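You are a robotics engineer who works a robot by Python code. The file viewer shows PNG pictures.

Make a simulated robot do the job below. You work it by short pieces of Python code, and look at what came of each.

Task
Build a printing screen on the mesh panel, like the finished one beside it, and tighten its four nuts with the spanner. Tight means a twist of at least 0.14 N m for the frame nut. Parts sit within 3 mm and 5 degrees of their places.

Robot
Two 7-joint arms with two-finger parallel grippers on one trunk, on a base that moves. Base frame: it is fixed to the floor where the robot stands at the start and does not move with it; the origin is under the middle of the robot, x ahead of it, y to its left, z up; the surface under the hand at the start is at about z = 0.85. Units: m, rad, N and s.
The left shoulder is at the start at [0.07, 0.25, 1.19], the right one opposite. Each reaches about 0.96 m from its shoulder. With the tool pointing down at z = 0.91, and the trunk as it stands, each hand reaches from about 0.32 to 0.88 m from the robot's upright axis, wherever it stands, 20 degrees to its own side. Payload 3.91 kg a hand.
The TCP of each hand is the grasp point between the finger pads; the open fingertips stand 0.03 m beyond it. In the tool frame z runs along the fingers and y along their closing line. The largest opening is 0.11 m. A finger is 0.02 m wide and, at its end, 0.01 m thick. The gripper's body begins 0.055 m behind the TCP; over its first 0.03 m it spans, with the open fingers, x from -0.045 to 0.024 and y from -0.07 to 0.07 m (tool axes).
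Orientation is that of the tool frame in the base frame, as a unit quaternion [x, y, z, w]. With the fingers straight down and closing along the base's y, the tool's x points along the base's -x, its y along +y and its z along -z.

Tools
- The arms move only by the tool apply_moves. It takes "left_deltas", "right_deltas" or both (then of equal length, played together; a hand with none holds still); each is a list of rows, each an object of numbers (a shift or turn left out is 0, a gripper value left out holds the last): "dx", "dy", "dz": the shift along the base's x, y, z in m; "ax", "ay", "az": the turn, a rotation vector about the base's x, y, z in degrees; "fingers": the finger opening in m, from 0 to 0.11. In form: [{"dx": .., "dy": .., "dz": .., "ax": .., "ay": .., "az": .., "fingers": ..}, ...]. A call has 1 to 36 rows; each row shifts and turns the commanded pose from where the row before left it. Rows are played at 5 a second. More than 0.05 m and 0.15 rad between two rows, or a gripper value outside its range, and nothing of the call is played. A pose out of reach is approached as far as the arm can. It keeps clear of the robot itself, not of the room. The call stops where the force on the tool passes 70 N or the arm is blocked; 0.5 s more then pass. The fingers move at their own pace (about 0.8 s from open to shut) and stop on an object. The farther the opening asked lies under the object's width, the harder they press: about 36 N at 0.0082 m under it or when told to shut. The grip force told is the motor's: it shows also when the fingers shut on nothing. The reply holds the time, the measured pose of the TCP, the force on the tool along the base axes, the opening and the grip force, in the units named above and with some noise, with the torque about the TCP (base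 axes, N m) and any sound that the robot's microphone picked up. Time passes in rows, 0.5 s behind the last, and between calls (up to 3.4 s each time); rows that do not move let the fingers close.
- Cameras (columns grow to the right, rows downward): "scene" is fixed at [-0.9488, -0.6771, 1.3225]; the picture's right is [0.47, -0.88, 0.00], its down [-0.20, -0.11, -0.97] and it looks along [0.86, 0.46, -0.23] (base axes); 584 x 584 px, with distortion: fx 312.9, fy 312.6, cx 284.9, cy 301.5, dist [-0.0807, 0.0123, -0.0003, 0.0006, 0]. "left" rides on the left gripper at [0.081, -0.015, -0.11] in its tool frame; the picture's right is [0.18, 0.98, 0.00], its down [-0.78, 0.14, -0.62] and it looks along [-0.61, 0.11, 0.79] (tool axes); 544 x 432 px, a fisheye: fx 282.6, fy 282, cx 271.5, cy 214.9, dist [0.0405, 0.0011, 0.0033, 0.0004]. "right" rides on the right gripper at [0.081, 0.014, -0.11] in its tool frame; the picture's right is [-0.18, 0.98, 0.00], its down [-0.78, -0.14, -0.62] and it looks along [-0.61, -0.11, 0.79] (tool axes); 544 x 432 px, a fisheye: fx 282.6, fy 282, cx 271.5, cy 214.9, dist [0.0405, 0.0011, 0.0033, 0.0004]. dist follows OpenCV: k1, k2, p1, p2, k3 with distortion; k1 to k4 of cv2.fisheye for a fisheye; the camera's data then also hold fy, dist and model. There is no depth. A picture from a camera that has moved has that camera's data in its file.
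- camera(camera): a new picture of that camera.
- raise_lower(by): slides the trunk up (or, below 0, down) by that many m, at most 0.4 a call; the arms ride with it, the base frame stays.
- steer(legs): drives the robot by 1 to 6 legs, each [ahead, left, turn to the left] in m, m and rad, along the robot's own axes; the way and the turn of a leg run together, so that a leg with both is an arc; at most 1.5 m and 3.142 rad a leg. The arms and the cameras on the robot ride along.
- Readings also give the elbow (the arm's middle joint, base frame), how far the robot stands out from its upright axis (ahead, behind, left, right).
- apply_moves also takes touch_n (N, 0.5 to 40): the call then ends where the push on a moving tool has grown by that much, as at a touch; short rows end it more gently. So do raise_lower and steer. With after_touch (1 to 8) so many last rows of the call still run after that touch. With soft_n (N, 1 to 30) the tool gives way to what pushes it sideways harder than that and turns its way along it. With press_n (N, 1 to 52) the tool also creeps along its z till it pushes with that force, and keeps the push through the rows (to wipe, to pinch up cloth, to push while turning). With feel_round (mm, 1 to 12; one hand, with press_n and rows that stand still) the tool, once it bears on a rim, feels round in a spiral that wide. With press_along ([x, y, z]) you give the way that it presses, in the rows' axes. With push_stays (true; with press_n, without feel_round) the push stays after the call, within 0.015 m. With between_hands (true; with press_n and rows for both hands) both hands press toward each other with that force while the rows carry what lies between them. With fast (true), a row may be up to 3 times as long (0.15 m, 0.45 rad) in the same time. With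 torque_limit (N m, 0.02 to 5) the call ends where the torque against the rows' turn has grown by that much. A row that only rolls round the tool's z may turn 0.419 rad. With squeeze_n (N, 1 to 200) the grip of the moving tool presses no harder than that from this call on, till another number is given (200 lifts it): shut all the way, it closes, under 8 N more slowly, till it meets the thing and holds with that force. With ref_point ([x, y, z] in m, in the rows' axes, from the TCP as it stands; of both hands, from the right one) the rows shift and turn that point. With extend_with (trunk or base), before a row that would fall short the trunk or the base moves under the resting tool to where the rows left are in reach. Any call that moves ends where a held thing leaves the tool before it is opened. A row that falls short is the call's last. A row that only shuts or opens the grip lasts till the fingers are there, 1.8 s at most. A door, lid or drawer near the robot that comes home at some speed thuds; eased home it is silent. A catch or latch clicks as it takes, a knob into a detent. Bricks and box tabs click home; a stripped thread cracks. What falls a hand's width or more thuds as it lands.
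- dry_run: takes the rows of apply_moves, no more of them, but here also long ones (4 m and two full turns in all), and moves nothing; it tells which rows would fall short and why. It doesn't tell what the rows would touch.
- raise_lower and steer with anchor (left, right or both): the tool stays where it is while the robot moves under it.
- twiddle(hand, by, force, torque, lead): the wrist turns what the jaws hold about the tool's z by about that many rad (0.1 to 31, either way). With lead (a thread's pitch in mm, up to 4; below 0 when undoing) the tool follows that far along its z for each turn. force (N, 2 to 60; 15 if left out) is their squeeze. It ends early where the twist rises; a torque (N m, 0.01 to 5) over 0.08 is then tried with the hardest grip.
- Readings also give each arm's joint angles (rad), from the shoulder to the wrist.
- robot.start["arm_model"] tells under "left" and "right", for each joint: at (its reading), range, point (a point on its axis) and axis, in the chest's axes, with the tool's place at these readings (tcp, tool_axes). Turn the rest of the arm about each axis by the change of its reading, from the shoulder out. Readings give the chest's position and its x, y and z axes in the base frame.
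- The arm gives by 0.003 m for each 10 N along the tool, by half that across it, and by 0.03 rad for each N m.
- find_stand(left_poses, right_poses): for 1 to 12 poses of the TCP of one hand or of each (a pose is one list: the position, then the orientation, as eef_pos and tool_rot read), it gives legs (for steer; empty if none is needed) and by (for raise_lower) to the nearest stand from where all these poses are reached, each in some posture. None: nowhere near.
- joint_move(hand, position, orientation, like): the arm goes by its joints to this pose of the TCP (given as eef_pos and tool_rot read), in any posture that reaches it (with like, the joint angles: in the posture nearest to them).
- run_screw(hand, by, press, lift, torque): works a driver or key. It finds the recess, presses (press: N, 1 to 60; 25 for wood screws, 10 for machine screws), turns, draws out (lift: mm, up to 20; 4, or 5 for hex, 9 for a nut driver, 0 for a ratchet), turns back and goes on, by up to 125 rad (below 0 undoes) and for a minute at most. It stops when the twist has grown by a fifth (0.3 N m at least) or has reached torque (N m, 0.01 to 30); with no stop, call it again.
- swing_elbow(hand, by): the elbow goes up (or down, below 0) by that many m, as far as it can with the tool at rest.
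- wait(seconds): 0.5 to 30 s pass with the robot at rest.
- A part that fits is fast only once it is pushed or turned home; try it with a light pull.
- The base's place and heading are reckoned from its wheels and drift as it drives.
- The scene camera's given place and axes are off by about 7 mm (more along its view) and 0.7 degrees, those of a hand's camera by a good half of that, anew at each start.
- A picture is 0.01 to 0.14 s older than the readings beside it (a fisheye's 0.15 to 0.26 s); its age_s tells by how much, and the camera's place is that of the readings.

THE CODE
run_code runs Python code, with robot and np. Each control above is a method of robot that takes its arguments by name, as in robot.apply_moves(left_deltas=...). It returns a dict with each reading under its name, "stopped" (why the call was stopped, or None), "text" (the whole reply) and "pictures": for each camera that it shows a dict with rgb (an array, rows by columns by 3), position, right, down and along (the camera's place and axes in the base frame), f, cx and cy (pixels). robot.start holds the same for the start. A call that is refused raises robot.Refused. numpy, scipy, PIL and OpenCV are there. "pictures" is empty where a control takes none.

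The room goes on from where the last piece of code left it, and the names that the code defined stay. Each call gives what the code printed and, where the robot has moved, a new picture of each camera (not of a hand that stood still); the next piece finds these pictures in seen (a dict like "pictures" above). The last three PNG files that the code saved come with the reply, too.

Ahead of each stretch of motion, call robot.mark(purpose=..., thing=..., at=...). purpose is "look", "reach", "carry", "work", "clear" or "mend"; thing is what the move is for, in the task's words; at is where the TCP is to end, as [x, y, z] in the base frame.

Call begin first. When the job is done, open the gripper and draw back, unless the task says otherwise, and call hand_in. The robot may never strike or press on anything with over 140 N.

Request:
begin()

```text
The code runs in /workdir/runs/start0.
time: 0.0
left_eef_pos: [0.5523, -0.0035, 1.1669]
left_tool_rot: [-0.001, 1.0, 0.002, -0.001]
left_contact_force: [-0.2, -1.2, 1.0]
left_torque: [-0.03, -0.01, 0.01]
left_width: 0.1099
left_grip_force: 0.2
left_joint angles: [1.726, 0.279, -1.33, 1.6, -1.412, 1.847, -1.782]
left_elbow: [0.4519, 0.3436, 1.254]
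right_eef_pos: [0.4442, -0.5597, 1.1342]
right_tool_rot: [0.0, 1.0, 0.0, -0.001]
right_contact_force: [0.4, 0.1, 0.0]
right_torque: [0.01, -0.01, 0.02]
right_width: 0.1099
right_grip_force: 0.0
right_joint angles: [0.093, 1.778, 0.096, 1.836, 1.82, -1.695, 0.281]
right_elbow: [0.0827, -0.6396, 1.2776]
trunk travel left (down, up): [-0.625, 0.315]
robot x, y, heading: [0.0023, 0.0003, 0.003]
stands out: [0.598, 0.29, 0.412, 0.716]
chest position: [0.0044, -0.0027, 1.1905]
chest axes: [[1.0, 0.0, -0.0033], [0.0, 1.0, 0.0018], [0.0033, -0.0018, 1.0]]
at 0 s; pictures: scene, right, left
```

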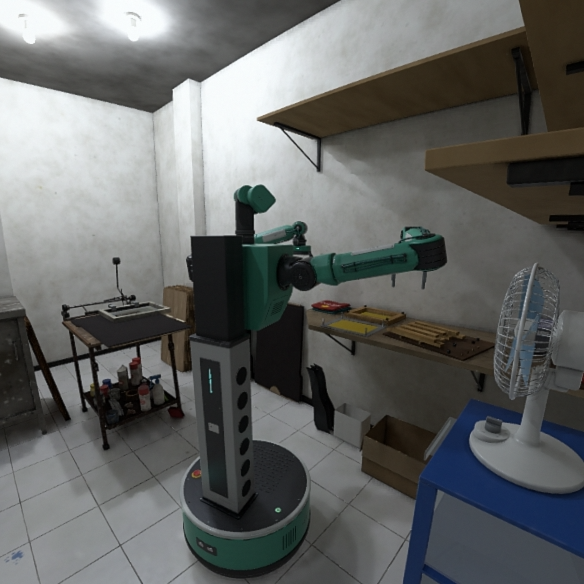

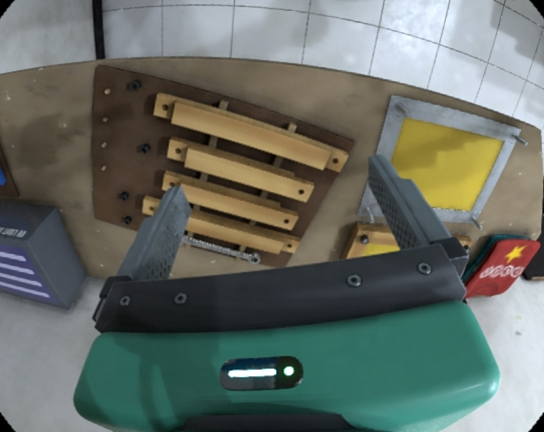

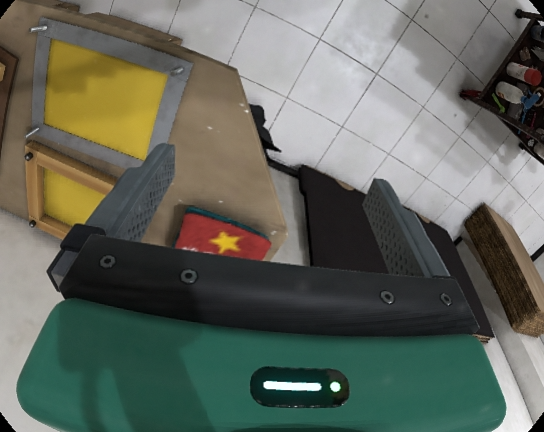

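```python
import cv2, json
from PIL import Image
print(robot.start.keys())
for k,v in robot.start['pictures'].items():
    print(k, {a:(b if a!='rgb' else b.shape) for a,b in v.items()})
print(robot.start['arm_model'])
def save(img,name,s=2,box=None):
    if box is not None:
        img=img[box[1]:box[3],box[0]:box[2]]
    im=cv2.resize(np.ascontiguousarray(img),None,fx=s,fy=s,interpolation=cv2.INTER_CUBIC)
    Image.fromarray(im).save(name)
P0=robot.start['pictures']
save(P0['right']['rgb'],'r.png',4,(70,50,390,290))
save(P0['left']['rgb'],'l.png',4,(0,0,300,290))
save(P0['scene']['rgb'],'s.png',6,(295,280,505,400))
```

```text
dict_keys(['stopped', 'text', 'time', 'left_eef_pos', 'left_tool_rot', 'left_contact_force', 'left_torque', 'left_width', 'left_grip_force', 'left_joint angles', 'left_elbow', 'right_eef_pos', 'right_tool_rot', 'right_contact_force', 'right_torque', 'right_width', 'right_grip_force', 'right_joint angles', 'right_elbow', 'trunk travel left (down, up)', 'robot x, y, heading', 'stands out', 'chest position', 'chest axes', 'pictures', 'arm_model'])
scene {'position': array([-0.9488, -0.6771,  1.3225]), 'right': array([ 0.4706, -0.8824,  0.    ]), 'down': array([-0.2008, -0.1071, -0.9738]), 'along': array([ 0.8592,  0.4582, -0.2276]), 'f': 312.9, 'cx': 284.9, 'cy': 301.5, 'fy': 312.6, 'dist': array([-0.0807,  0.0123, -0.0003,  0.0006,  0.    ]), 'model': 'radial', 'age_s': 0.094, 'rgb': (584, 584, 3)}
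right {'position': array([ 0.3639, -0.5464,  1.2447]), 'right': array([1.785e-01, 9.840e-01, 3.000e-04]), 'down': array([ 0.7757, -0.1408,  0.6151]), 'along': array([ 0.6052, -0.1096, -0.7884]), 'f': 282.6, 'cx': 271.5, 'cy': 214.9, 'fy': 282.0, 'dist': array([0.0405, 0.0011, 0.0033, 0.0004]), 'model': 'fisheye', 'age_s': 0.184, 'rgb': (432, 544, 3)}
left {'position': array([ 0.4714, -0.0176,  1.2761]), 'right': array([-1.776e-01,  9.841e-01,  8.000e-04]), 'down': array([0.7756, 0.1396, 0.6157]), 'along': array([ 0.6057,  0.1099, -0.7881]), 'f': 282.6, 'cx': 271.5, 'cy': 214.9, 'fy': 282.0, 'dist': array([0.0405, 0.0011, 0.0033, 0.0004]), 'model': 'fisheye', 'age_s': 0.25, 'rgb': (432, 544, 3)}
{'left': {'at': [1.72561, 0.27995, -1.32942, 1.59994, -1.41145, 1.84621, -1.78163], 'range': [[-1.15192, 2.96706], [-0.40143, 2.56563], [-2.56563, 2.56563], [0.03491, 2.51327], [-2.86234, 2.86234], [-2.00713, 2.00713], [-3.00197, 3.00197]], 'point': [[0.066, 0.1766, 0.0002], [0.066, 0.2522, 0.0001], [0.1799, 0.2854, 0.0182], [0.4502, 0.3441, 0.066], [0.493, 0.2378, 0.1018], [0.5431, 0.0012, 0.1712], [0.5435, 0.0011, 0.1162]], 'axis': [[0.0, -1.0, 0.0018], [-0.1575, 0.0018, 0.9875], [-0.9491, -0.2765, -0.1509], [0.2182, -0.2315, -0.9481], [-0.1995, 0.9404, -0.2755], [0.9778, 0.2094, 0.0065], [-0.0071, 0.0023, 1.0]], 'slides': [False, False, False, False, False, False, False], 'tcp': [0.5445, 0.0008, -0.0188], 'tool_axes': [[-1.0, -0.0001, -0.0071], [0.0, 1.0, -0.0023], [0.0071, -0.0023, -1.0]]}, 'right': {'at': [0.09215, 1.77867, 0.09617, 1.83521, 1.82055, -1.69419, 0.28065], 'range': [[-1.15192, 2.96706], [-0.40143, 2.56563], [-2.56563, 2.56563], [0.03491, 2.51327], [-2.86234, 2.86234], [-2.00713, 2.00713], [-3.00197, 3.00197]], 'point': [[0.066, -0.1722, 0.0009], [0.066, -0.2478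, 0.001], [0.0637, -0.3652, 0.0259], [0.0778, -0.6386, 0.0877], [0.1954, -0.6248, 0.1078], [0.4351, -0.5556, 0.1399], [0.4354, -0.5558, 0.0849]], 'axis': [[0.0, -1.0, 0.0018], [-0.9954, -0.0002, -0.0954], [-0.0197, -0.9781, 0.2073], [-0.1885, 0.2072, 0.96], [0.9529, 0.2751, 0.1277], [0.2769, -0.9609, 0.0043], [0.0058, -0.0029, -1.0]], 'slides': [False, False, False, False, False, False, False], 'tcp': [0.4362, -0.5562, -0.0501], 'tool_axes': [[-1.0, 0.0001, -0.0058], [0.0001, 1.0, -0.0029], [0.0058, -0.0029, -1.0]]}}
at 0 s; pictures: r.png, l.png, s.png
```

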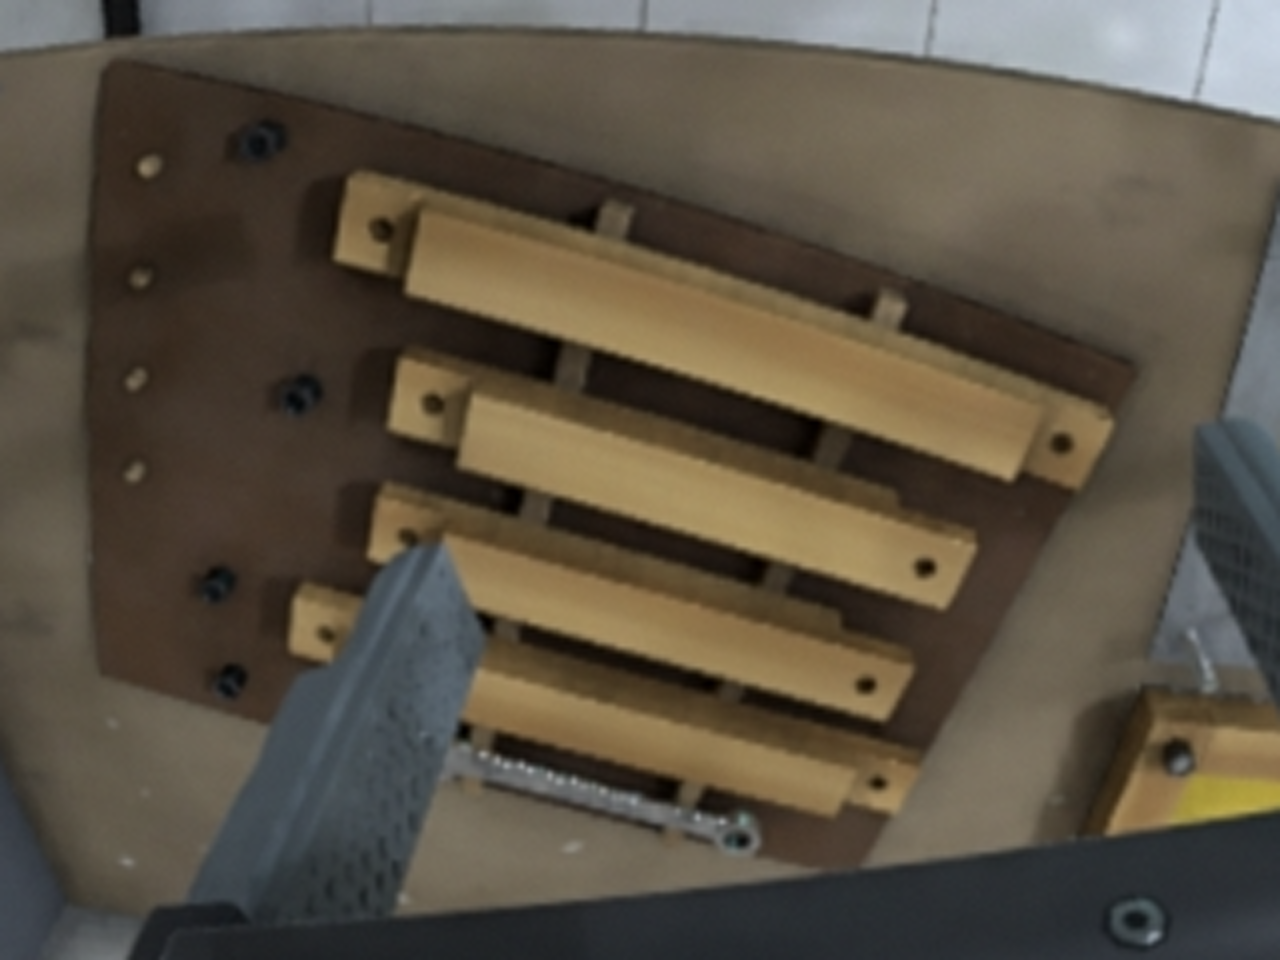

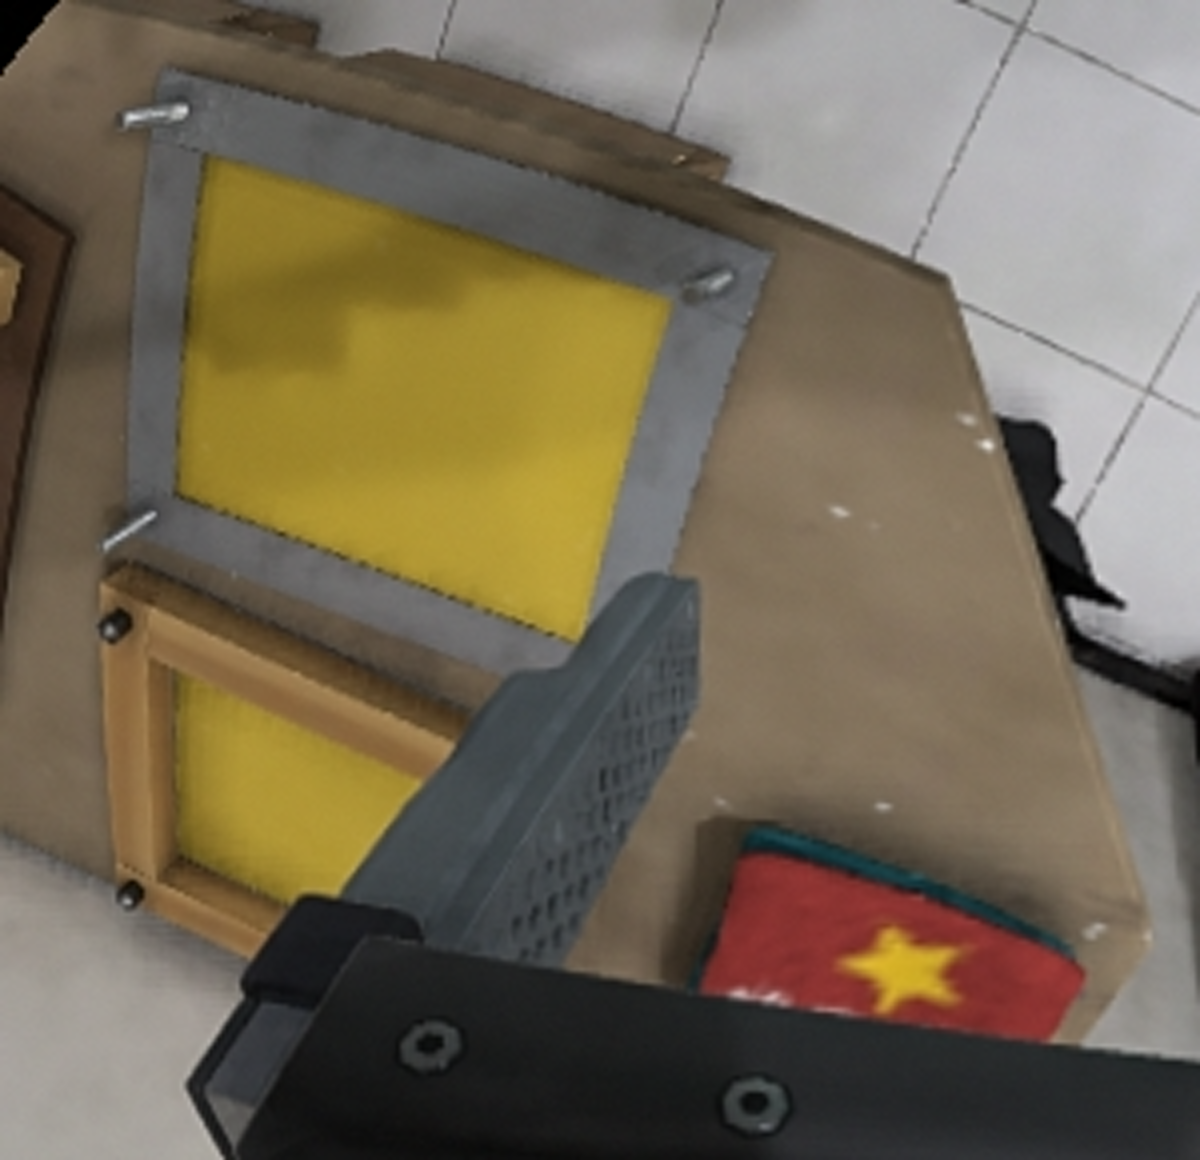

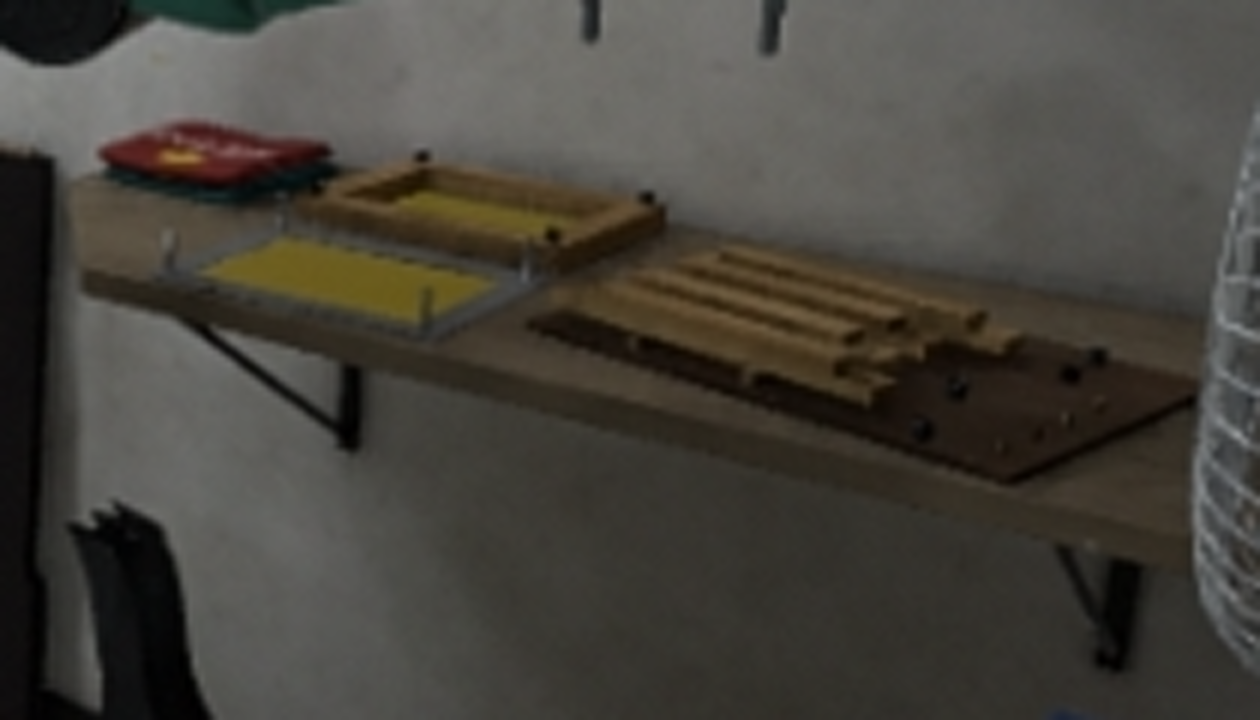

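```python
from scipy.spatial.transform import Rotation as Rot
def camR(c): return np.array([c['right'],c['down'],c['along']],float)
def proj(c,P):
    P=np.atleast_2d(np.array(P,float))
    X=(P-np.array(c['position']))@camR(c).T
    d=c['dist']
    if c['model']=='fisheye':
        r=np.hypot(X[:,0],X[:,1]); th=np.arctan2(r,X[:,2])
        t2=th*th; td=th*(1+d[0]*t2+d[1]*t2**2+d[2]*t2**3+d[3]*t2**4)
        s=td/np.maximum(r,1e-12)
        return np.c_[c['cx']+c['f']*s*X[:,0], c['cy']+c['fy']*s*X[:,1]]
    x=X[:,0]/X[:,2]; y=X[:,1]/X[:,2]; r2=x*x+y*y
    k=1+d[0]*r2+d[1]*r2**2+d[4]*r2**3
    xd=x*k+2*d[2]*x*y+d[3]*(r2+2*x*x); yd=y*k+d[2]*(r2+2*y*y)+2*d[3]*x*y
    return np.c_[c['cx']+c['f']*xd,c['cy']+c['fy']*yd]
def ray(c,uv):
    uv=np.atleast_2d(np.array(uv,float))
    xd=(uv[:,0]-c['cx'])/c['f']; yd=(uv[:,1]-c['cy'])/c['fy']; d=c['dist']
    if c['model']=='fisheye':
        td=np.hypot(xd,yd); th=td.copy()
        for i in range(20):
            t2=th*th; th=td/(1+d[0]*t2+d[1]*t2**2+d[2]*t2**3+d[3]*t2**4)
        s=np.sin(th)/np.maximum(td,1e-12)
        X=np.c_[xd*s,yd*s,np.cos(th)]
    else:
        x,y=xd.copy(),yd.copy()
        for i in range(30):
            r2=x*x+y*y; k=1+d[0]*r2+d[1]*r2**2+d[4]*r2**3
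            x=(xd-(2*d[2]*x*y+d[3]*(r2+2*x*x)))/k; y=(yd-(d[2]*(r2+2*y*y)+2*d[3]*x*y))/k
        X=np.c_[x,y,np.ones_like(x)]; X/=np.linalg.norm(X,axis=1)[:,None]
    return X@np.linalg.inv(camR(c)).T
def onz(c,uv,z):
    r=ray(c,uv); p=np.array(c['position'])
    return p+r*((z-p[2])/r[:,2])[:,None]
def tri(obs):
    A=np.zeros((3,3)); b=np.zeros(3)
    for c,uv in obs:
        r=ray(c,uv)[0]; r/=np.linalg.norm(r); M=np.eye(3)-np.outer(r,r); A+=M; b+=M@np.array(c['position'])
    p=np.linalg.solve(A,b)
    return p,[np.round(proj(c,p)[0]-uv,1) for c,uv in obs]
def ortho(c,z,xr,yr,res=0.0005,grid=0.05,name=None,gain=1.0):
    # picture: up = +x, left = +y
    xs=np.arange(xr[1],xr[0],-res); ys=np.arange(yr[1],yr[0],-res)
    Y,X=np.meshgrid(ys,xs)
    uv=proj(c,np.c_[X.ravel(),Y.ravel(),np.full(X.size,z)]).astype(np.float32)
    im=cv2.remap(c['rgb'],uv[:,0].reshape(X.shape),uv[:,1].reshape(X.shape),cv2.INTER_CUBIC)
    im=np.clip(im.astype(float)*gain,0,255).astype(np.uint8)
    if grid:
        ov=im.copy()
        for gx in np.arange(np.ceil(xr[0]/grid)*grid,xr[1],grid):
            r=int(round((xr[1]-gx)/res)); cv2.line(ov,(0,r),(im.shape[1],r),(0,255,255),1)
        for gy in np.arange(np.ceil(yr[0]/grid)*grid,yr[1],grid):
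            q=int(round((yr[1]-gy)/res)); cv2.line(ov,(q,0),(q,im.shape[0]),(0,255,255),1)
        im=cv2.addWeighted(im,0.75,ov,0.25,0)
        for gx in np.arange(np.ceil(xr[0]/grid)*grid,xr[1],grid):
            r=int(round((xr[1]-gx)/res)); cv2.putText(im,'%.3f'%gx,(2,r-2),0,0.4,(255,255,255),1)
        for gy in np.arange(np.ceil(yr[0]/grid)*grid,yr[1],grid):
            q=int(round((yr[1]-gy)/res)); cv2.putText(im,'%.3f'%gy,(q+2,12),0,0.4,(255,255,255),1)
    if name: Image.fromarray(im).save(name)
    return im
np.set_printoptions(precision=4,suppress=True,linewidth=160)
ortho(P0['right'],0.87,(0.35,0.9),(-0.9,0.05),0.0007,name='r.png',gain=1.3)
ortho(P0['left'],0.852,(0.35,0.9),(-0.5,0.25),0.0007,name='l.png',gain=1.3)
save(P0['right']['rgb'],'s.png',6,(335,80,544,290))
```

```text
at 0 s; pictures: r.png, l.png, s.png
```

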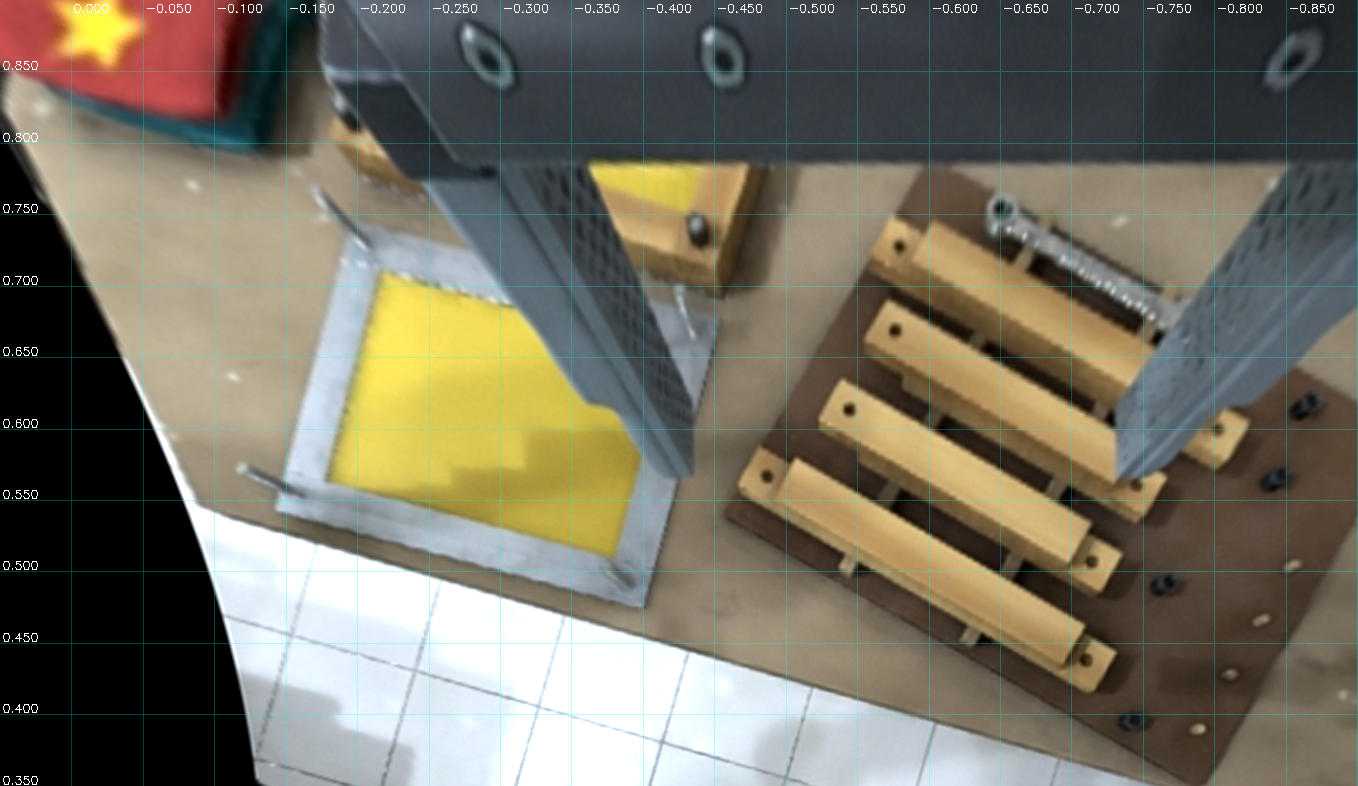

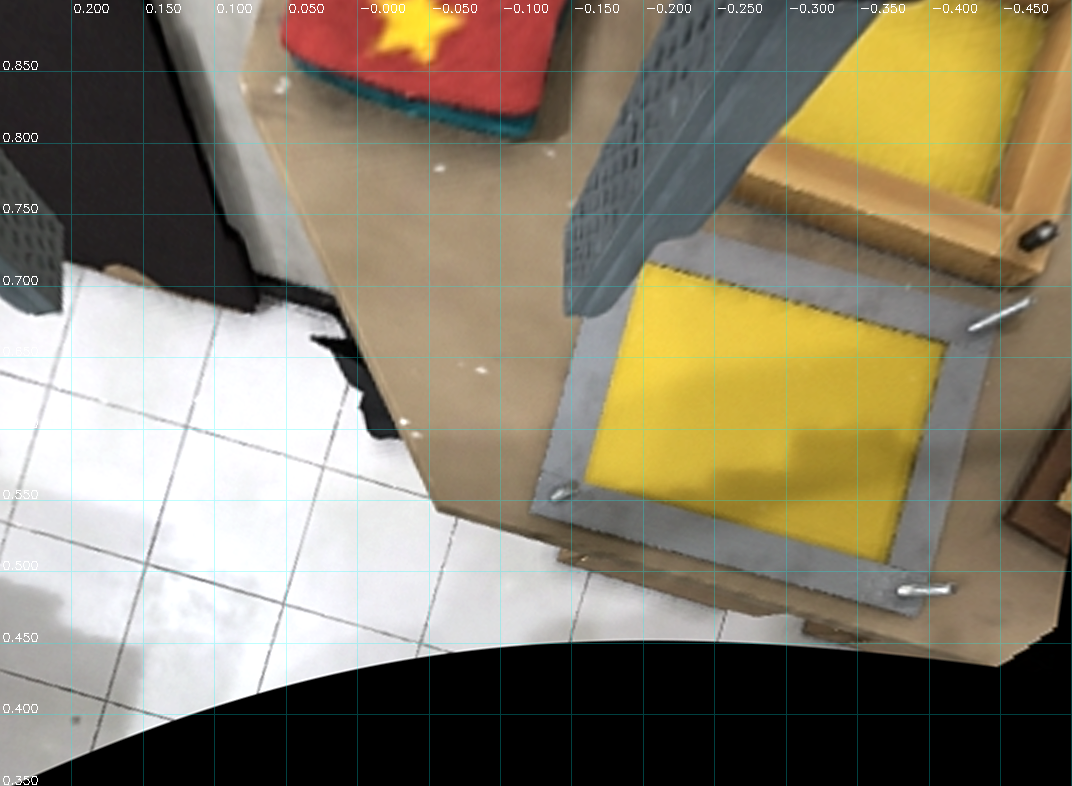

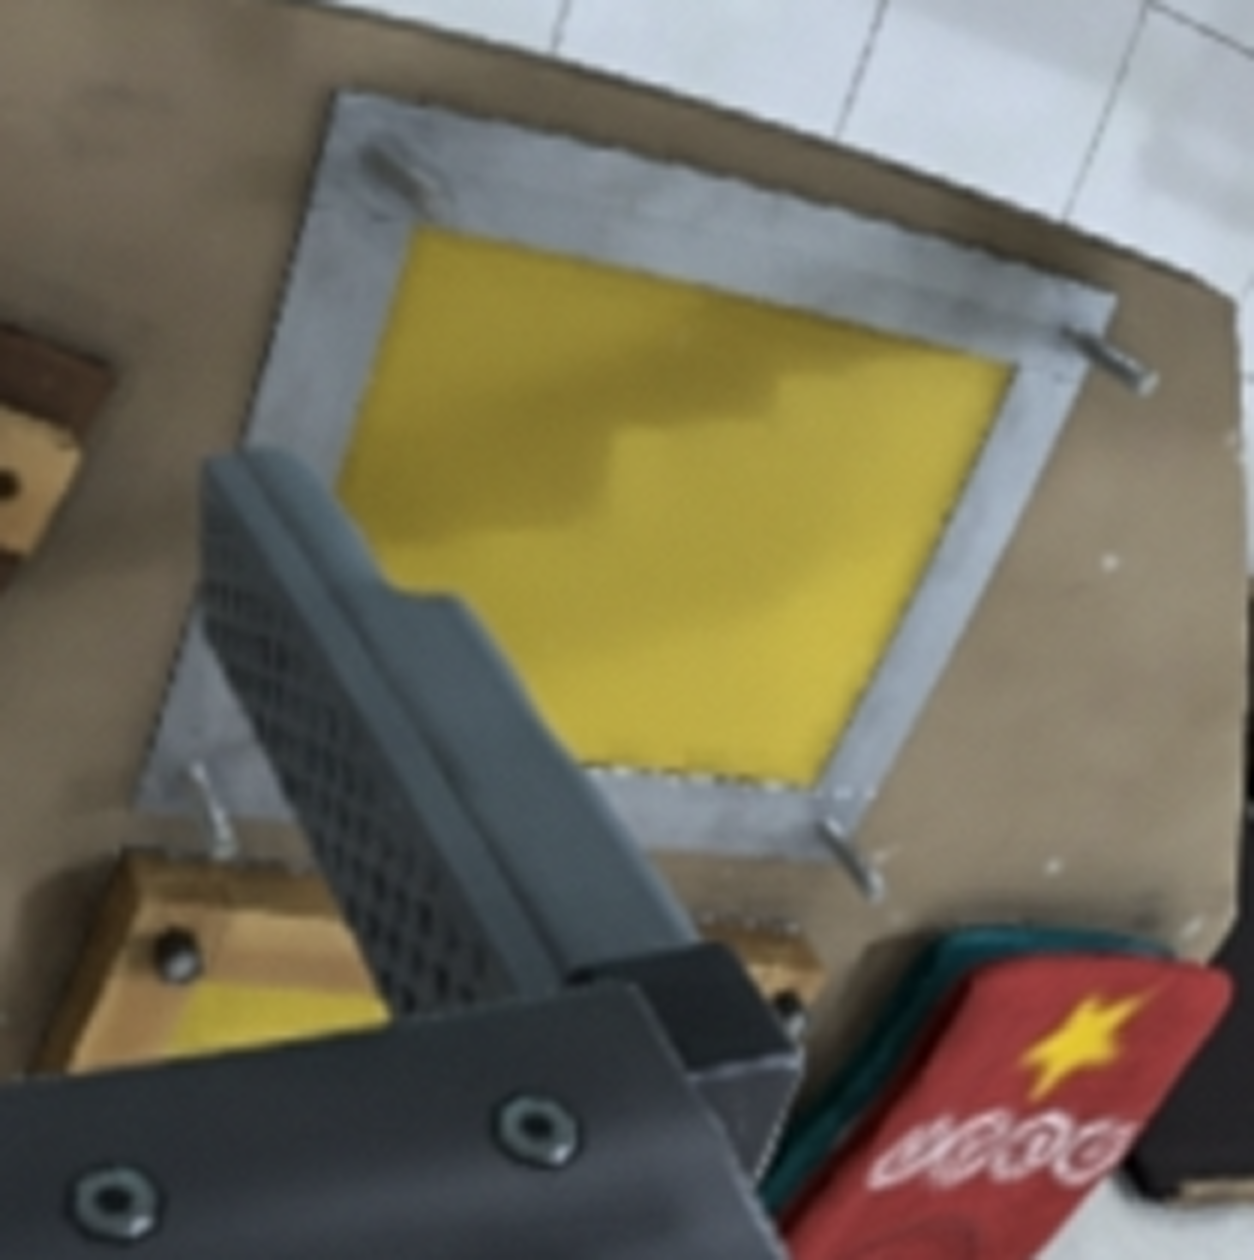

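```python
def cp(x,y,ox,oy,s): return np.array([ox+(x+0.5)/s-0.5, oy+(y+0.5)/s-0.5])
R0,L0,S0=P0['right'],P0['left'],P0['scene']
r=lambda x,y: cp(x,y,335,80,6); l=lambda x,y: cp(x,y,0,0,4); s=lambda x,y: cp(x,y,295,280,6)
for n,a,b in [('yNR',r(415,228),l(203,153)),('yNL',r(1018,363),l(672,297)),('yFL',r(815,787),l(582,643)),
   ('NRtip',r(435,192),l(125,120)),('NRbase',r(372,160),l(185,110)),('NLtip',r(1148,380),l(695,293)),('NLbase',r(1072,332),l(725,276)),
   ('FRtip',r(225,845),l(105,545)),('FRbase',r(198,768),l(153,516)),('cornerNR',r(338,92),l(163,68)),('cornerNL',r(1118,295),l(773,254)),('nutmodel',r(180,962),l(112,630)),('board',r(112,368),l(75,235))]:
    print(n,*tri([(R0,a),(L0,b)]))
r2=lambda x,y: cp(x,y,70,50,4)
H={'A_l':(1061,442),'A_r':(381,229),'B_l':(925,567),'B_r':(433,403),'C_l':(865,684),'C_r':(408,537),'D_l':(877,782),'D_r':(326,634),'ring':(738,838),'n1':(258,143),'n2':(298,396),'n3':(215,585),'n4':(230,681)}
for k,v in H.items(): print(k,[onz(R0,r2(*v),z)[0] for z in (0.865,0.875,0.885)])
for n,a,b in [('n1',(258,143),(922,428)),('n2',(298,396),(958,387)),('n3',(215,585),(1072,374)),('n4',(230,681),(1099,356))]:
    print(n,*tri([(R0,r2(*a)),(S0,s(*b))]))
ims=[robot.camera(camera='scene')['pictures']['scene']['rgb'].astype(float) for i in range(8)]
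av=np.clip(np.mean(ims,0)*1.8,0,255).astype(np.uint8)
save(av,'s.png',8,(320,295,500,370))
ims=[robot.camera(camera='right')['pictures']['right']['rgb'].astype(float) for i in range(8)]
av=np.clip(np.mean(ims,0)*1.5,0,255).astype(np.uint8)
save(av,'r.png',7,(85,60,265,270))
ims=[robot.camera(camera='left')['pictures']['left']['rgb'].astype(float) for i in range(8)]
av=np.clip(np.mean(ims,0)*1.5,0,255).astype(np.uint8)
save(av,'l.png',10,(10,125,130,245))
```

```text
yNR [ 0.5106 -0.3719  0.8543] [array([ 0.5, -3.8]), array([-1. ,  3.4])]
yNL [ 0.5667 -0.16    0.852 ] [array([ 0.5, -2.7]), array([-1.1,  3.1])]
yFL [ 0.7215 -0.2011  0.8521] [array([ 0.2, -2.1]), array([-0.8,  2.3])]
NRtip [ 0.4908 -0.3822  0.8878] [array([ 0.4, -3. ]), array([-0.7,  2.7])]
NRbase [ 0.4925 -0.3827  0.8514] [array([ 0.5, -4. ]), array([-1. ,  3.5])]
NLtip [ 0.5567 -0.1398  0.8875] [array([ 0.6, -2.7]), array([-1.2,  3.2])]
NLbase [ 0.5571 -0.1397  0.8521] [array([ 0.6, -2.9]), array([-1.2,  3.4])]
FRtip [ 0.6734 -0.4314  0.8897] [array([ 0.1, -2.2]), array([-0.7,  1.9])]
FRbase [ 0.6735 -0.4298  0.8548] [array([ 0.1, -1.8]), array([-0.6,  1.6])]
cornerNR [ 0.4741 -0.3923  0.8528] [array([ 0.5, -4. ]), array([-0.9,  3.5])]
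cornerNL [ 0.5467 -0.122   0.8512] [array([ 0.6, -2.5]), array([-1.1,  3. ])]
nutmodel [ 0.7183 -0.4427  0.8884] [array([ 0.1, -1.8]), array([-0.6,  1.6])]
board [ 0.5408 -0.4528  0.8532] [array([ 0.3, -3.4]), array([-0.9,  2.9])]
A_l [array([ 0.5688, -0.486 ,  0.865 ]), array([ 0.5634, -0.4876,  0.875 ]), array([ 0.558 , -0.4891,  0.885 ])]
A_r [array([ 0.4389, -0.7121,  0.865 ]), array([ 0.437 , -0.7077,  0.875 ]), array([ 0.435 , -0.7033,  0.885 ])]
B_l [array([ 0.6165, -0.5441,  0.865 ]), array([ 0.6099, -0.5442,  0.875 ]), array([ 0.6032, -0.5442,  0.885 ])]
B_r [array([ 0.5086, -0.7159,  0.865 ]), array([ 0.5048, -0.7114,  0.875 ]), array([ 0.501, -0.707,  0.885])]
C_l [array([ 0.6723, -0.5769,  0.865 ]), array([ 0.6641, -0.5761,  0.875 ]), array([ 0.656 , -0.5753,  0.885 ])]
C_r [array([ 0.5631, -0.7478,  0.865 ]), array([ 0.5579, -0.7425,  0.875 ]), array([ 0.5526, -0.7372,  0.885 ])]
D_l [array([ 0.7318, -0.58  ,  0.865 ]), array([ 0.7222, -0.5791,  0.875 ]), array([ 0.7125, -0.5783,  0.885 ])]
D_r [array([ 0.6025, -0.8055,  0.865 ]), array([ 0.5962, -0.7987,  0.875 ]), array([ 0.5899, -0.7919,  0.885 ])]
ring [array([ 0.7577, -0.6523,  0.865 ]), array([ 0.7474, -0.6496,  0.875 ]), array([ 0.737 , -0.6468,  0.885 ])]
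n1 [array([ 0.3961, -0.7462,  0.865 ]), array([ 0.3952, -0.741 ,  0.875 ]), array([ 0.3944, -0.7357,  0.885 ])]
n2 [array([ 0.4928, -0.7689,  0.865 ]), array([ 0.4894, -0.763 ,  0.875 ]), array([ 0.486 , -0.7572,  0.885 ])]
n3 [array([ 0.5672, -0.8476,  0.865 ]), array([ 0.5618, -0.8396,  0.875 ]), array([ 0.5564, -0.8317,  0.885 ])]
n4 [array([ 0.6187, -0.8675,  0.865 ]), array([ 0.612 , -0.8591,  0.875 ]), array([ 0.6053, -0.8506,  0.885 ])]
n1 [ 0.3936 -0.7316  0.8526] [array([11.7, -6.4]), array([ 4.7, -1.6])]
n2 [ 0.4903 -0.7534  0.8544] [array([10.3, -6.5]), array([ 4.3, -1.8])]
n3 [ 0.5623 -0.8301  0.8559] [array([ 8.8, -6.8]), array([ 4. , -2.5])]
n4 [ 0.6127 -0.8499  0.857 ] [array([ 7.7, -6.4]), array([ 3.6, -2.5])]
at 0 s; pictures: s.png, r.png, l.png
```

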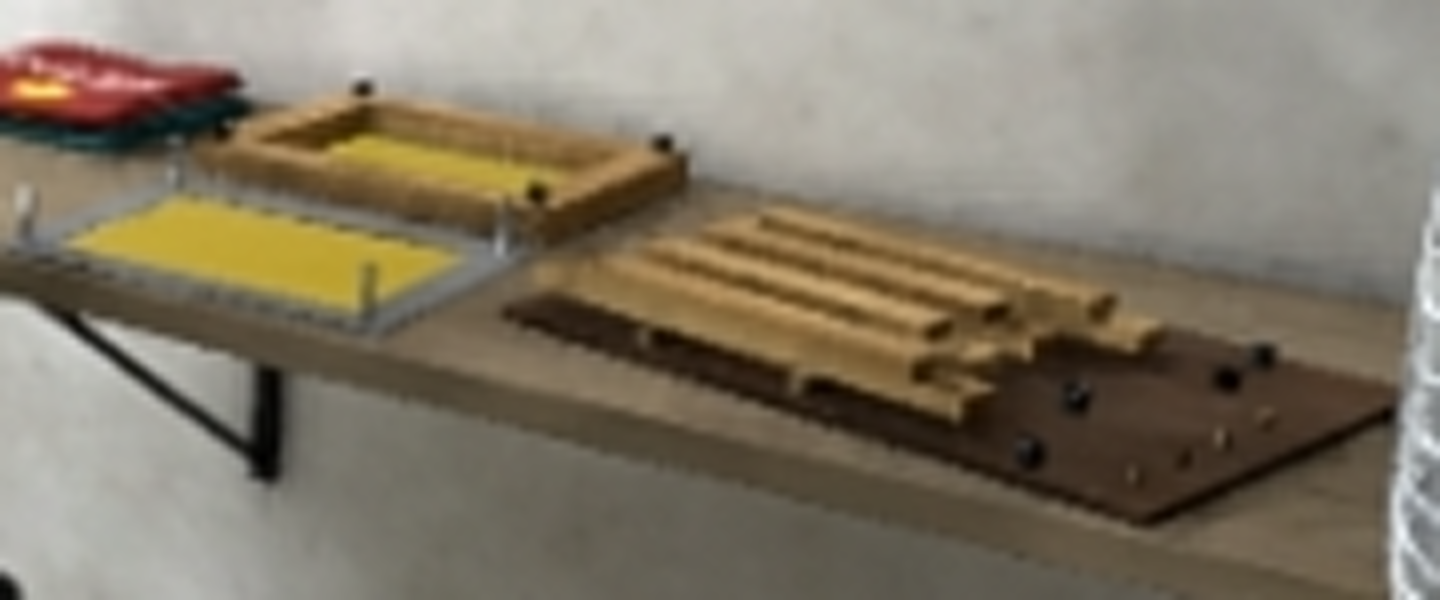

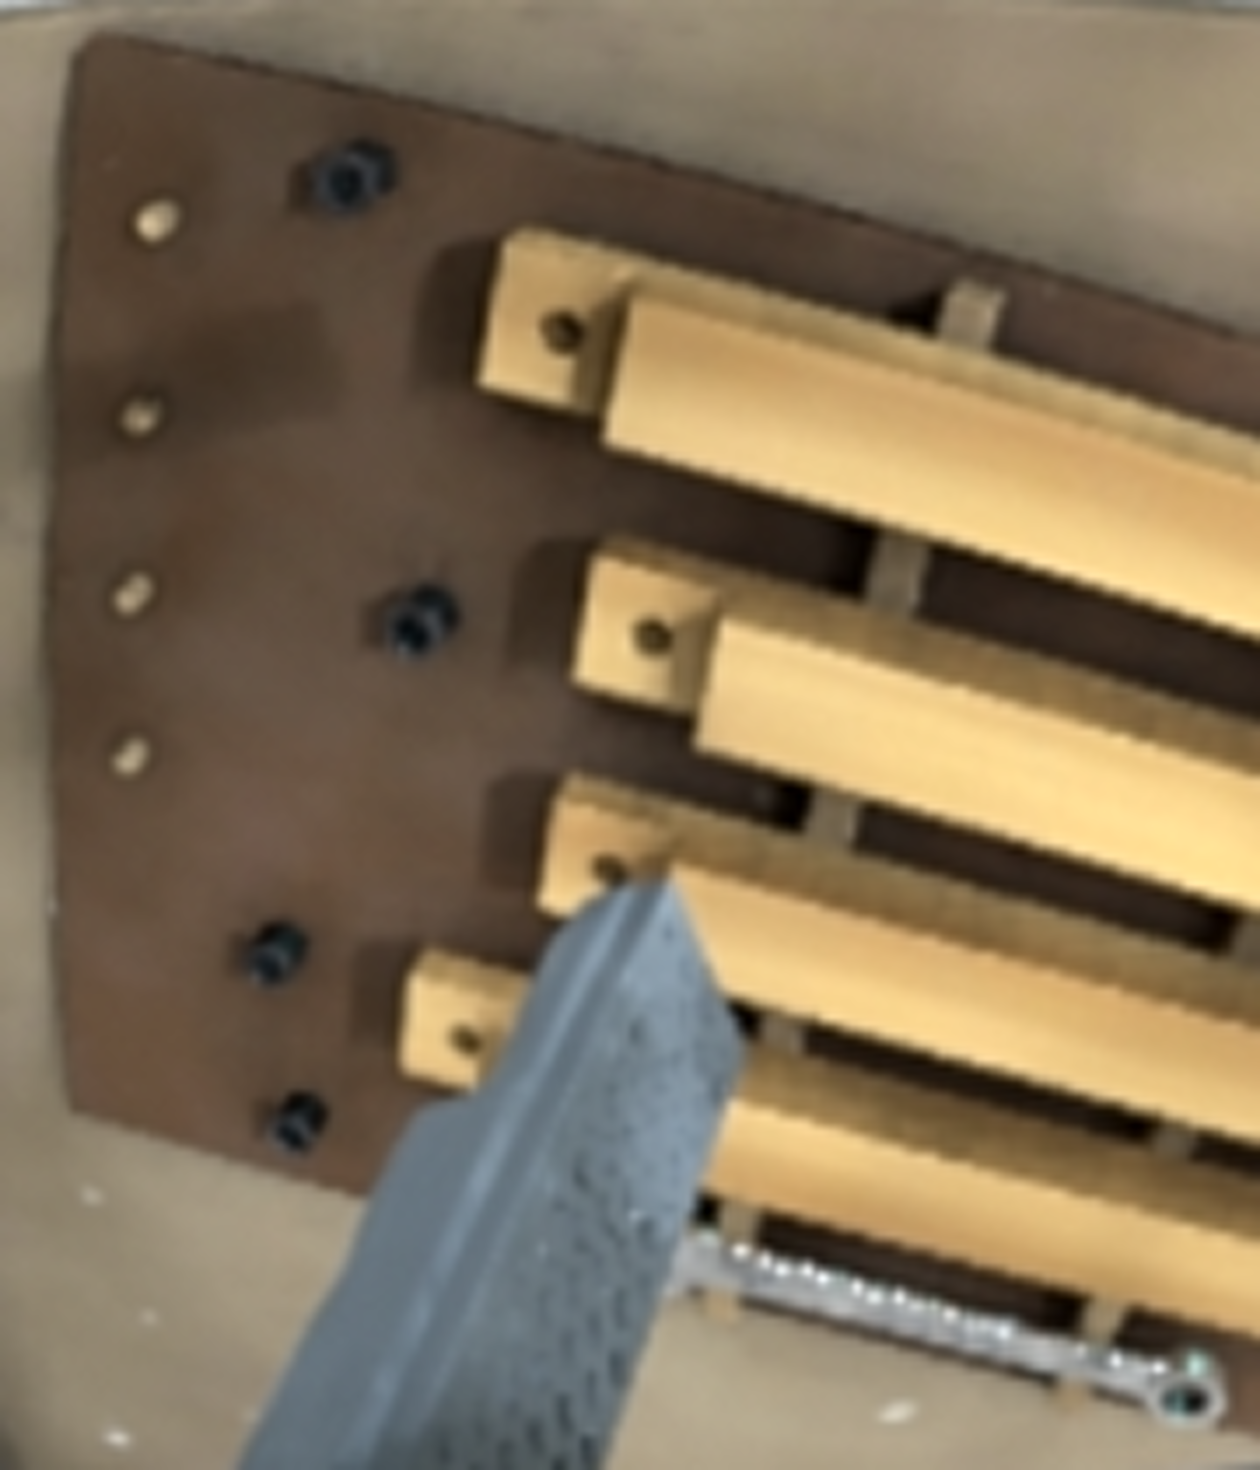

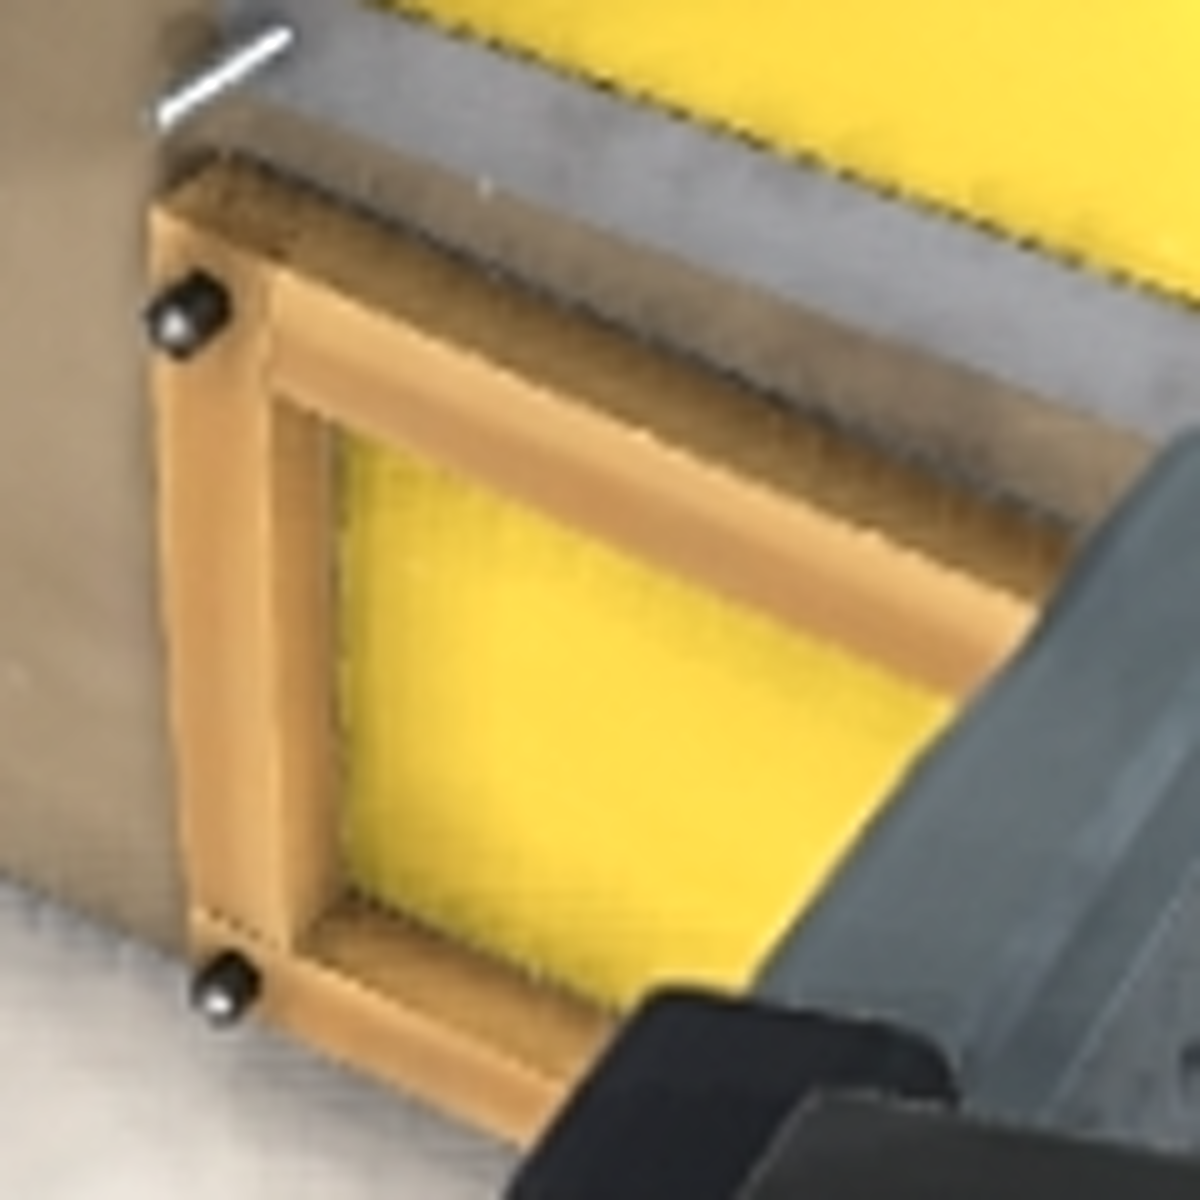

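```python
Q0=Rot.from_quat([0,1,0,0])
def down(yaw): return Rot.from_euler('z',yaw,degrees=True)*Q0
def pose(p,R): return [float(a) for a in p]+[float(a) for a in R.as_quat()]
rp=[pose([0.62,-0.87,0.885],down(-20)),pose([0.396,-0.746,0.885],down(0)),pose([0.72,-0.72,0.89],down(60)),pose([0.5,-0.6,0.90],down(60)),
    pose([0.523,-0.26,0.885],down(75)),pose([0.74,-0.19,0.905],down(0)),pose([0.49,-0.382,0.905],down(0)),pose([0.648,-0.165,0.885],down(165)),pose([0.58,-0.405,0.885],down(165)),pose([0.556,-0.63,0.9],down(-120))]
lp=[pose([0.706,-0.31,0.885],down(-105))]
print(robot.find_stand(right_poses=rp,left_poses=lp))
AM=robot.start['arm_model']
def fk(hand,q,chest_p,chest_R):
    m=AM[hand]; T=np.eye(4); pts=[]
    for i in range(7):
        a=np.array(m['axis'][i]); a=a/np.linalg.norm(a); p=np.array(m['point'][i])
        pts.append(T[:3,:3]@p+T[:3,3])
        Ri=Rot.from_rotvec(a*(q[i]-m['at'][i])).as_matrix(); Ti=np.eye(4); Ti[:3,:3]=Ri; Ti[:3,3]=p-Ri@p; T=T@Ti
    tcp=T[:3,:3]@np.array(m['tcp'])+T[:3,3]; R=T[:3,:3]@np.array(m['tool_axes']).T
    return chest_R@tcp+chest_p, Rot.from_matrix(chest_R@R), [chest_R@p+chest_p for p in pts]
from scipy.optimize import least_squares
def ik(hand,p,R,q0,cp_,cR,w=0.01):
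    rg=np.array(AM[hand]['range'])
    def f(q):
        a,b,_=fk(hand,q,cp_,cR)
        return np.r_[(a-p)*10,(b*R.inv()).as_rotvec()*2,w*(q-q0)]
    s=least_squares(f,np.clip(q0,rg[:,0]+.03,rg[:,1]-.03),bounds=(rg[:,0]+0.02,rg[:,1]-0.02))
    return s.x,np.linalg.norm(s.fun[:6])
cpos=np.array([0.16,-0.065,1.19]); cR=Rot.from_euler('z',-0.14).as_matrix()
UV=np.array([[0.9636,-0.267,0],[0.267,0.9636,0],[0,0,1]])
for h,L in (('right',rp),('left',lp)):
  for P in L:
    q,e=ik(h,np.array(P[:3]),Rot.from_quat(P[3:]),np.array(AM[h]['at']),cpos,cR)
    print(h,np.round(P[:3],2),np.round(q,2),round(e,3),'elbow uv',UV@fk(h,q,cpos,cR)[2][3])
```

```text
{'stopped': None, 'text': 'legs: [[0.15, -0.225, 0.0]]\nby: 0.0', 'legs': [[0.15, -0.225, 0.0]], 'by': 0.0, 'pictures': {}}
right [ 0.62 -0.87  0.88] [ 0.79  1.05 -0.49  0.92  1.07 -1.64 -0.14] 0.0 elbow uv [ 0.4723 -0.5764  1.0602]
right [ 0.4  -0.75  0.88] [ 0.15  1.95 -0.88  1.88  1.81 -0.81 -0.13] 0.0 elbow uv [ 0.3105 -0.6311  1.3277]
right [ 0.72 -0.72  0.89] [ 0.9   0.91 -0.67  1.13  1.07 -1.69 -1.18] 0.0 elbow uv [ 0.5186 -0.5345  1.0456]
right [ 0.5 -0.6  0.9] [-0.05  1.47 -0.18  2.07  1.38 -1.42 -0.67] 0.0 elbow uv [ 0.3386 -0.6491  1.1485]
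right [ 0.52 -0.26  0.88] [ 0.66  0.62 -0.95  2.29  1.   -1.99 -0.14] 0.0 elbow uv [ 0.5109 -0.4483  0.9353]
right [ 0.74 -0.19  0.9 ] [-1.13  2.55  0.85  1.95  1.75 -0.71  1.04] 1.212 elbow uv [ 0.6064 -0.4264  1.3248]
right [ 0.49 -0.38  0.9 ] [ 0.4   0.91 -0.56  2.39  1.1  -1.96  0.9 ] 0.0 elbow uv [ 0.423  -0.5493  0.9646]
right [ 0.65 -0.16  0.88] [-1.13  2.55  0.83  2.13  1.63 -0.69 -1.63] 1.133 elbow uv [ 0.6065 -0.4266  1.3244]
right [ 0.58 -0.4   0.88] [ 0.67  0.93 -0.82  2.11  1.13 -1.79 -2.08] 0.0 elbow uv [ 0.4759 -0.5447  1.0043]
right [ 0.56 -0.63  0.9 ] [-0.71  1.99  0.18  1.87  1.75 -0.94  2.38] 0.0 elbow uv [ 0.438  -0.602   1.3044]
left [ 0.71 -0.31  0.88] [ 1.77 -0.18 -2.15  1.45 -1.57  0.94 -2.98] 0.719 elbow uv [0.5973 0.2016 1.2567]
at 0 s; pictures: scene
```

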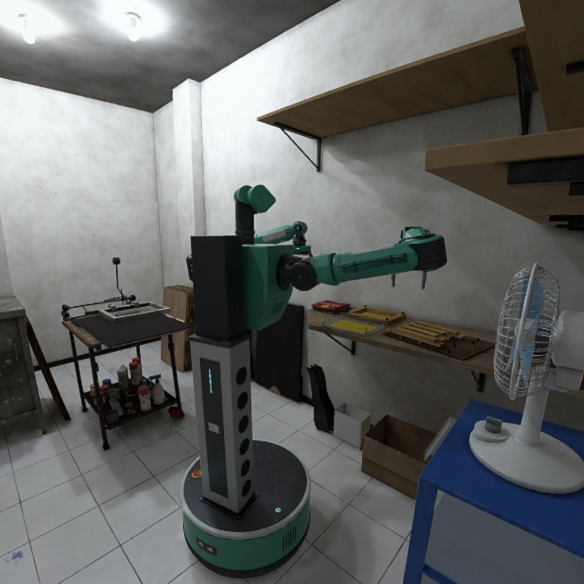

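```python
def row(p0,R0_,p1,R1,f=None):
    d=np.array(p1)-np.array(p0); a=(R1*R0_.inv()).as_rotvec(degrees=True)
    o=dict(dx=float(d[0]),dy=float(d[1]),dz=float(d[2]),ax=float(a[0]),ay=float(a[1]),az=float(a[2]))
    if f is not None: o['fingers']=float(f)
    return o
def dry(hand,wps,st,B=(0,0,0)):
    Rb=Rot.from_euler('z',B[2]); 
    p=np.array(st[hand+'_eef_pos']); R=Rot.from_quat(st[hand+'_tool_rot']); rows=[]
    for P,Q in wps:
        P=Rb.inv().apply(np.array(P)-[B[0],B[1],0]); Q=Rb.inv()*Q
        rows.append(row(p,R,P,Q)); p,R=P,Q
    return robot.dry_run(**{hand+'_deltas':rows})
B=(0.16,-0.065,-0.14)
st=robot.start
w1=[([0.5,-0.6,1.0],down(60)),([0.5,-0.6,0.9],down(60)),([0.5,-0.6,0.97],down(60)),([0.523,-0.26,0.97],down(75)),([0.523,-0.26,0.885],down(75)),([0.523,-0.26,0.97],down(75)),
    ([0.556,-0.63,0.97],down(60)),([0.556,-0.63,0.9],down(60)),([0.556,-0.63,0.97],down(60)),([0.648,-0.165,0.97],down(165)),([0.648,-0.165,0.885],down(165))]
o=dry('right',w1,st,B); print(o)
w2=[([0.556,-0.63,0.97],down(-120)),([0.556,-0.63,0.9],down(-120)),([0.556,-0.63,0.97],down(-120)),([0.648,-0.165,0.97],down(-15)),([0.648,-0.165,0.885],down(-15))]
print(dry('right',w2,st,B)['text'])
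w3=[([0.62,-0.87,0.95],down(-20)),([0.62,-0.87,0.885],down(-20)),([0.62,-0.87,0.95],down(-20)),([0.74,-0.19,0.95],down(-15)),([0.74,-0.19,0.905],down(-15)),([0.49,-0.382,0.905],down(-15)),([0.396,-0.746,0.885],down(-15)),([0.72,-0.72,0.89],down(60)),([0.72,-0.72,0.97],down(60))]
print(dry('right',w3,st,B)['text'])
print(dry('left',[([0.706,-0.31,0.97],down(75)),([0.706,-0.31,0.885],down(75))],st,B)['text'])
```

```text
{'stopped': None, 'text': 'every row is in reach', 'every row is in reach': '', 'pictures': {}}
right hand would fall short: row 4, 5 (row 4: joint 1, 2 at its end (1 is at the shoulder); short by 0.105 m and 0.401 rad; another posture of the arm reaches the last pose; with extend_with the robot looks for a place from which the rows are in reach)
right hand would fall short: row 4, 5, 6 (row 4: joint 1, 2 at its end (1 is at the shoulder); short by 0.148 m and 0.017 rad; another posture of the arm reaches the last pose; with extend_with the robot looks for a place from which the rows are in reach)
every row is in reach
at 0 s; pictures: scene
```

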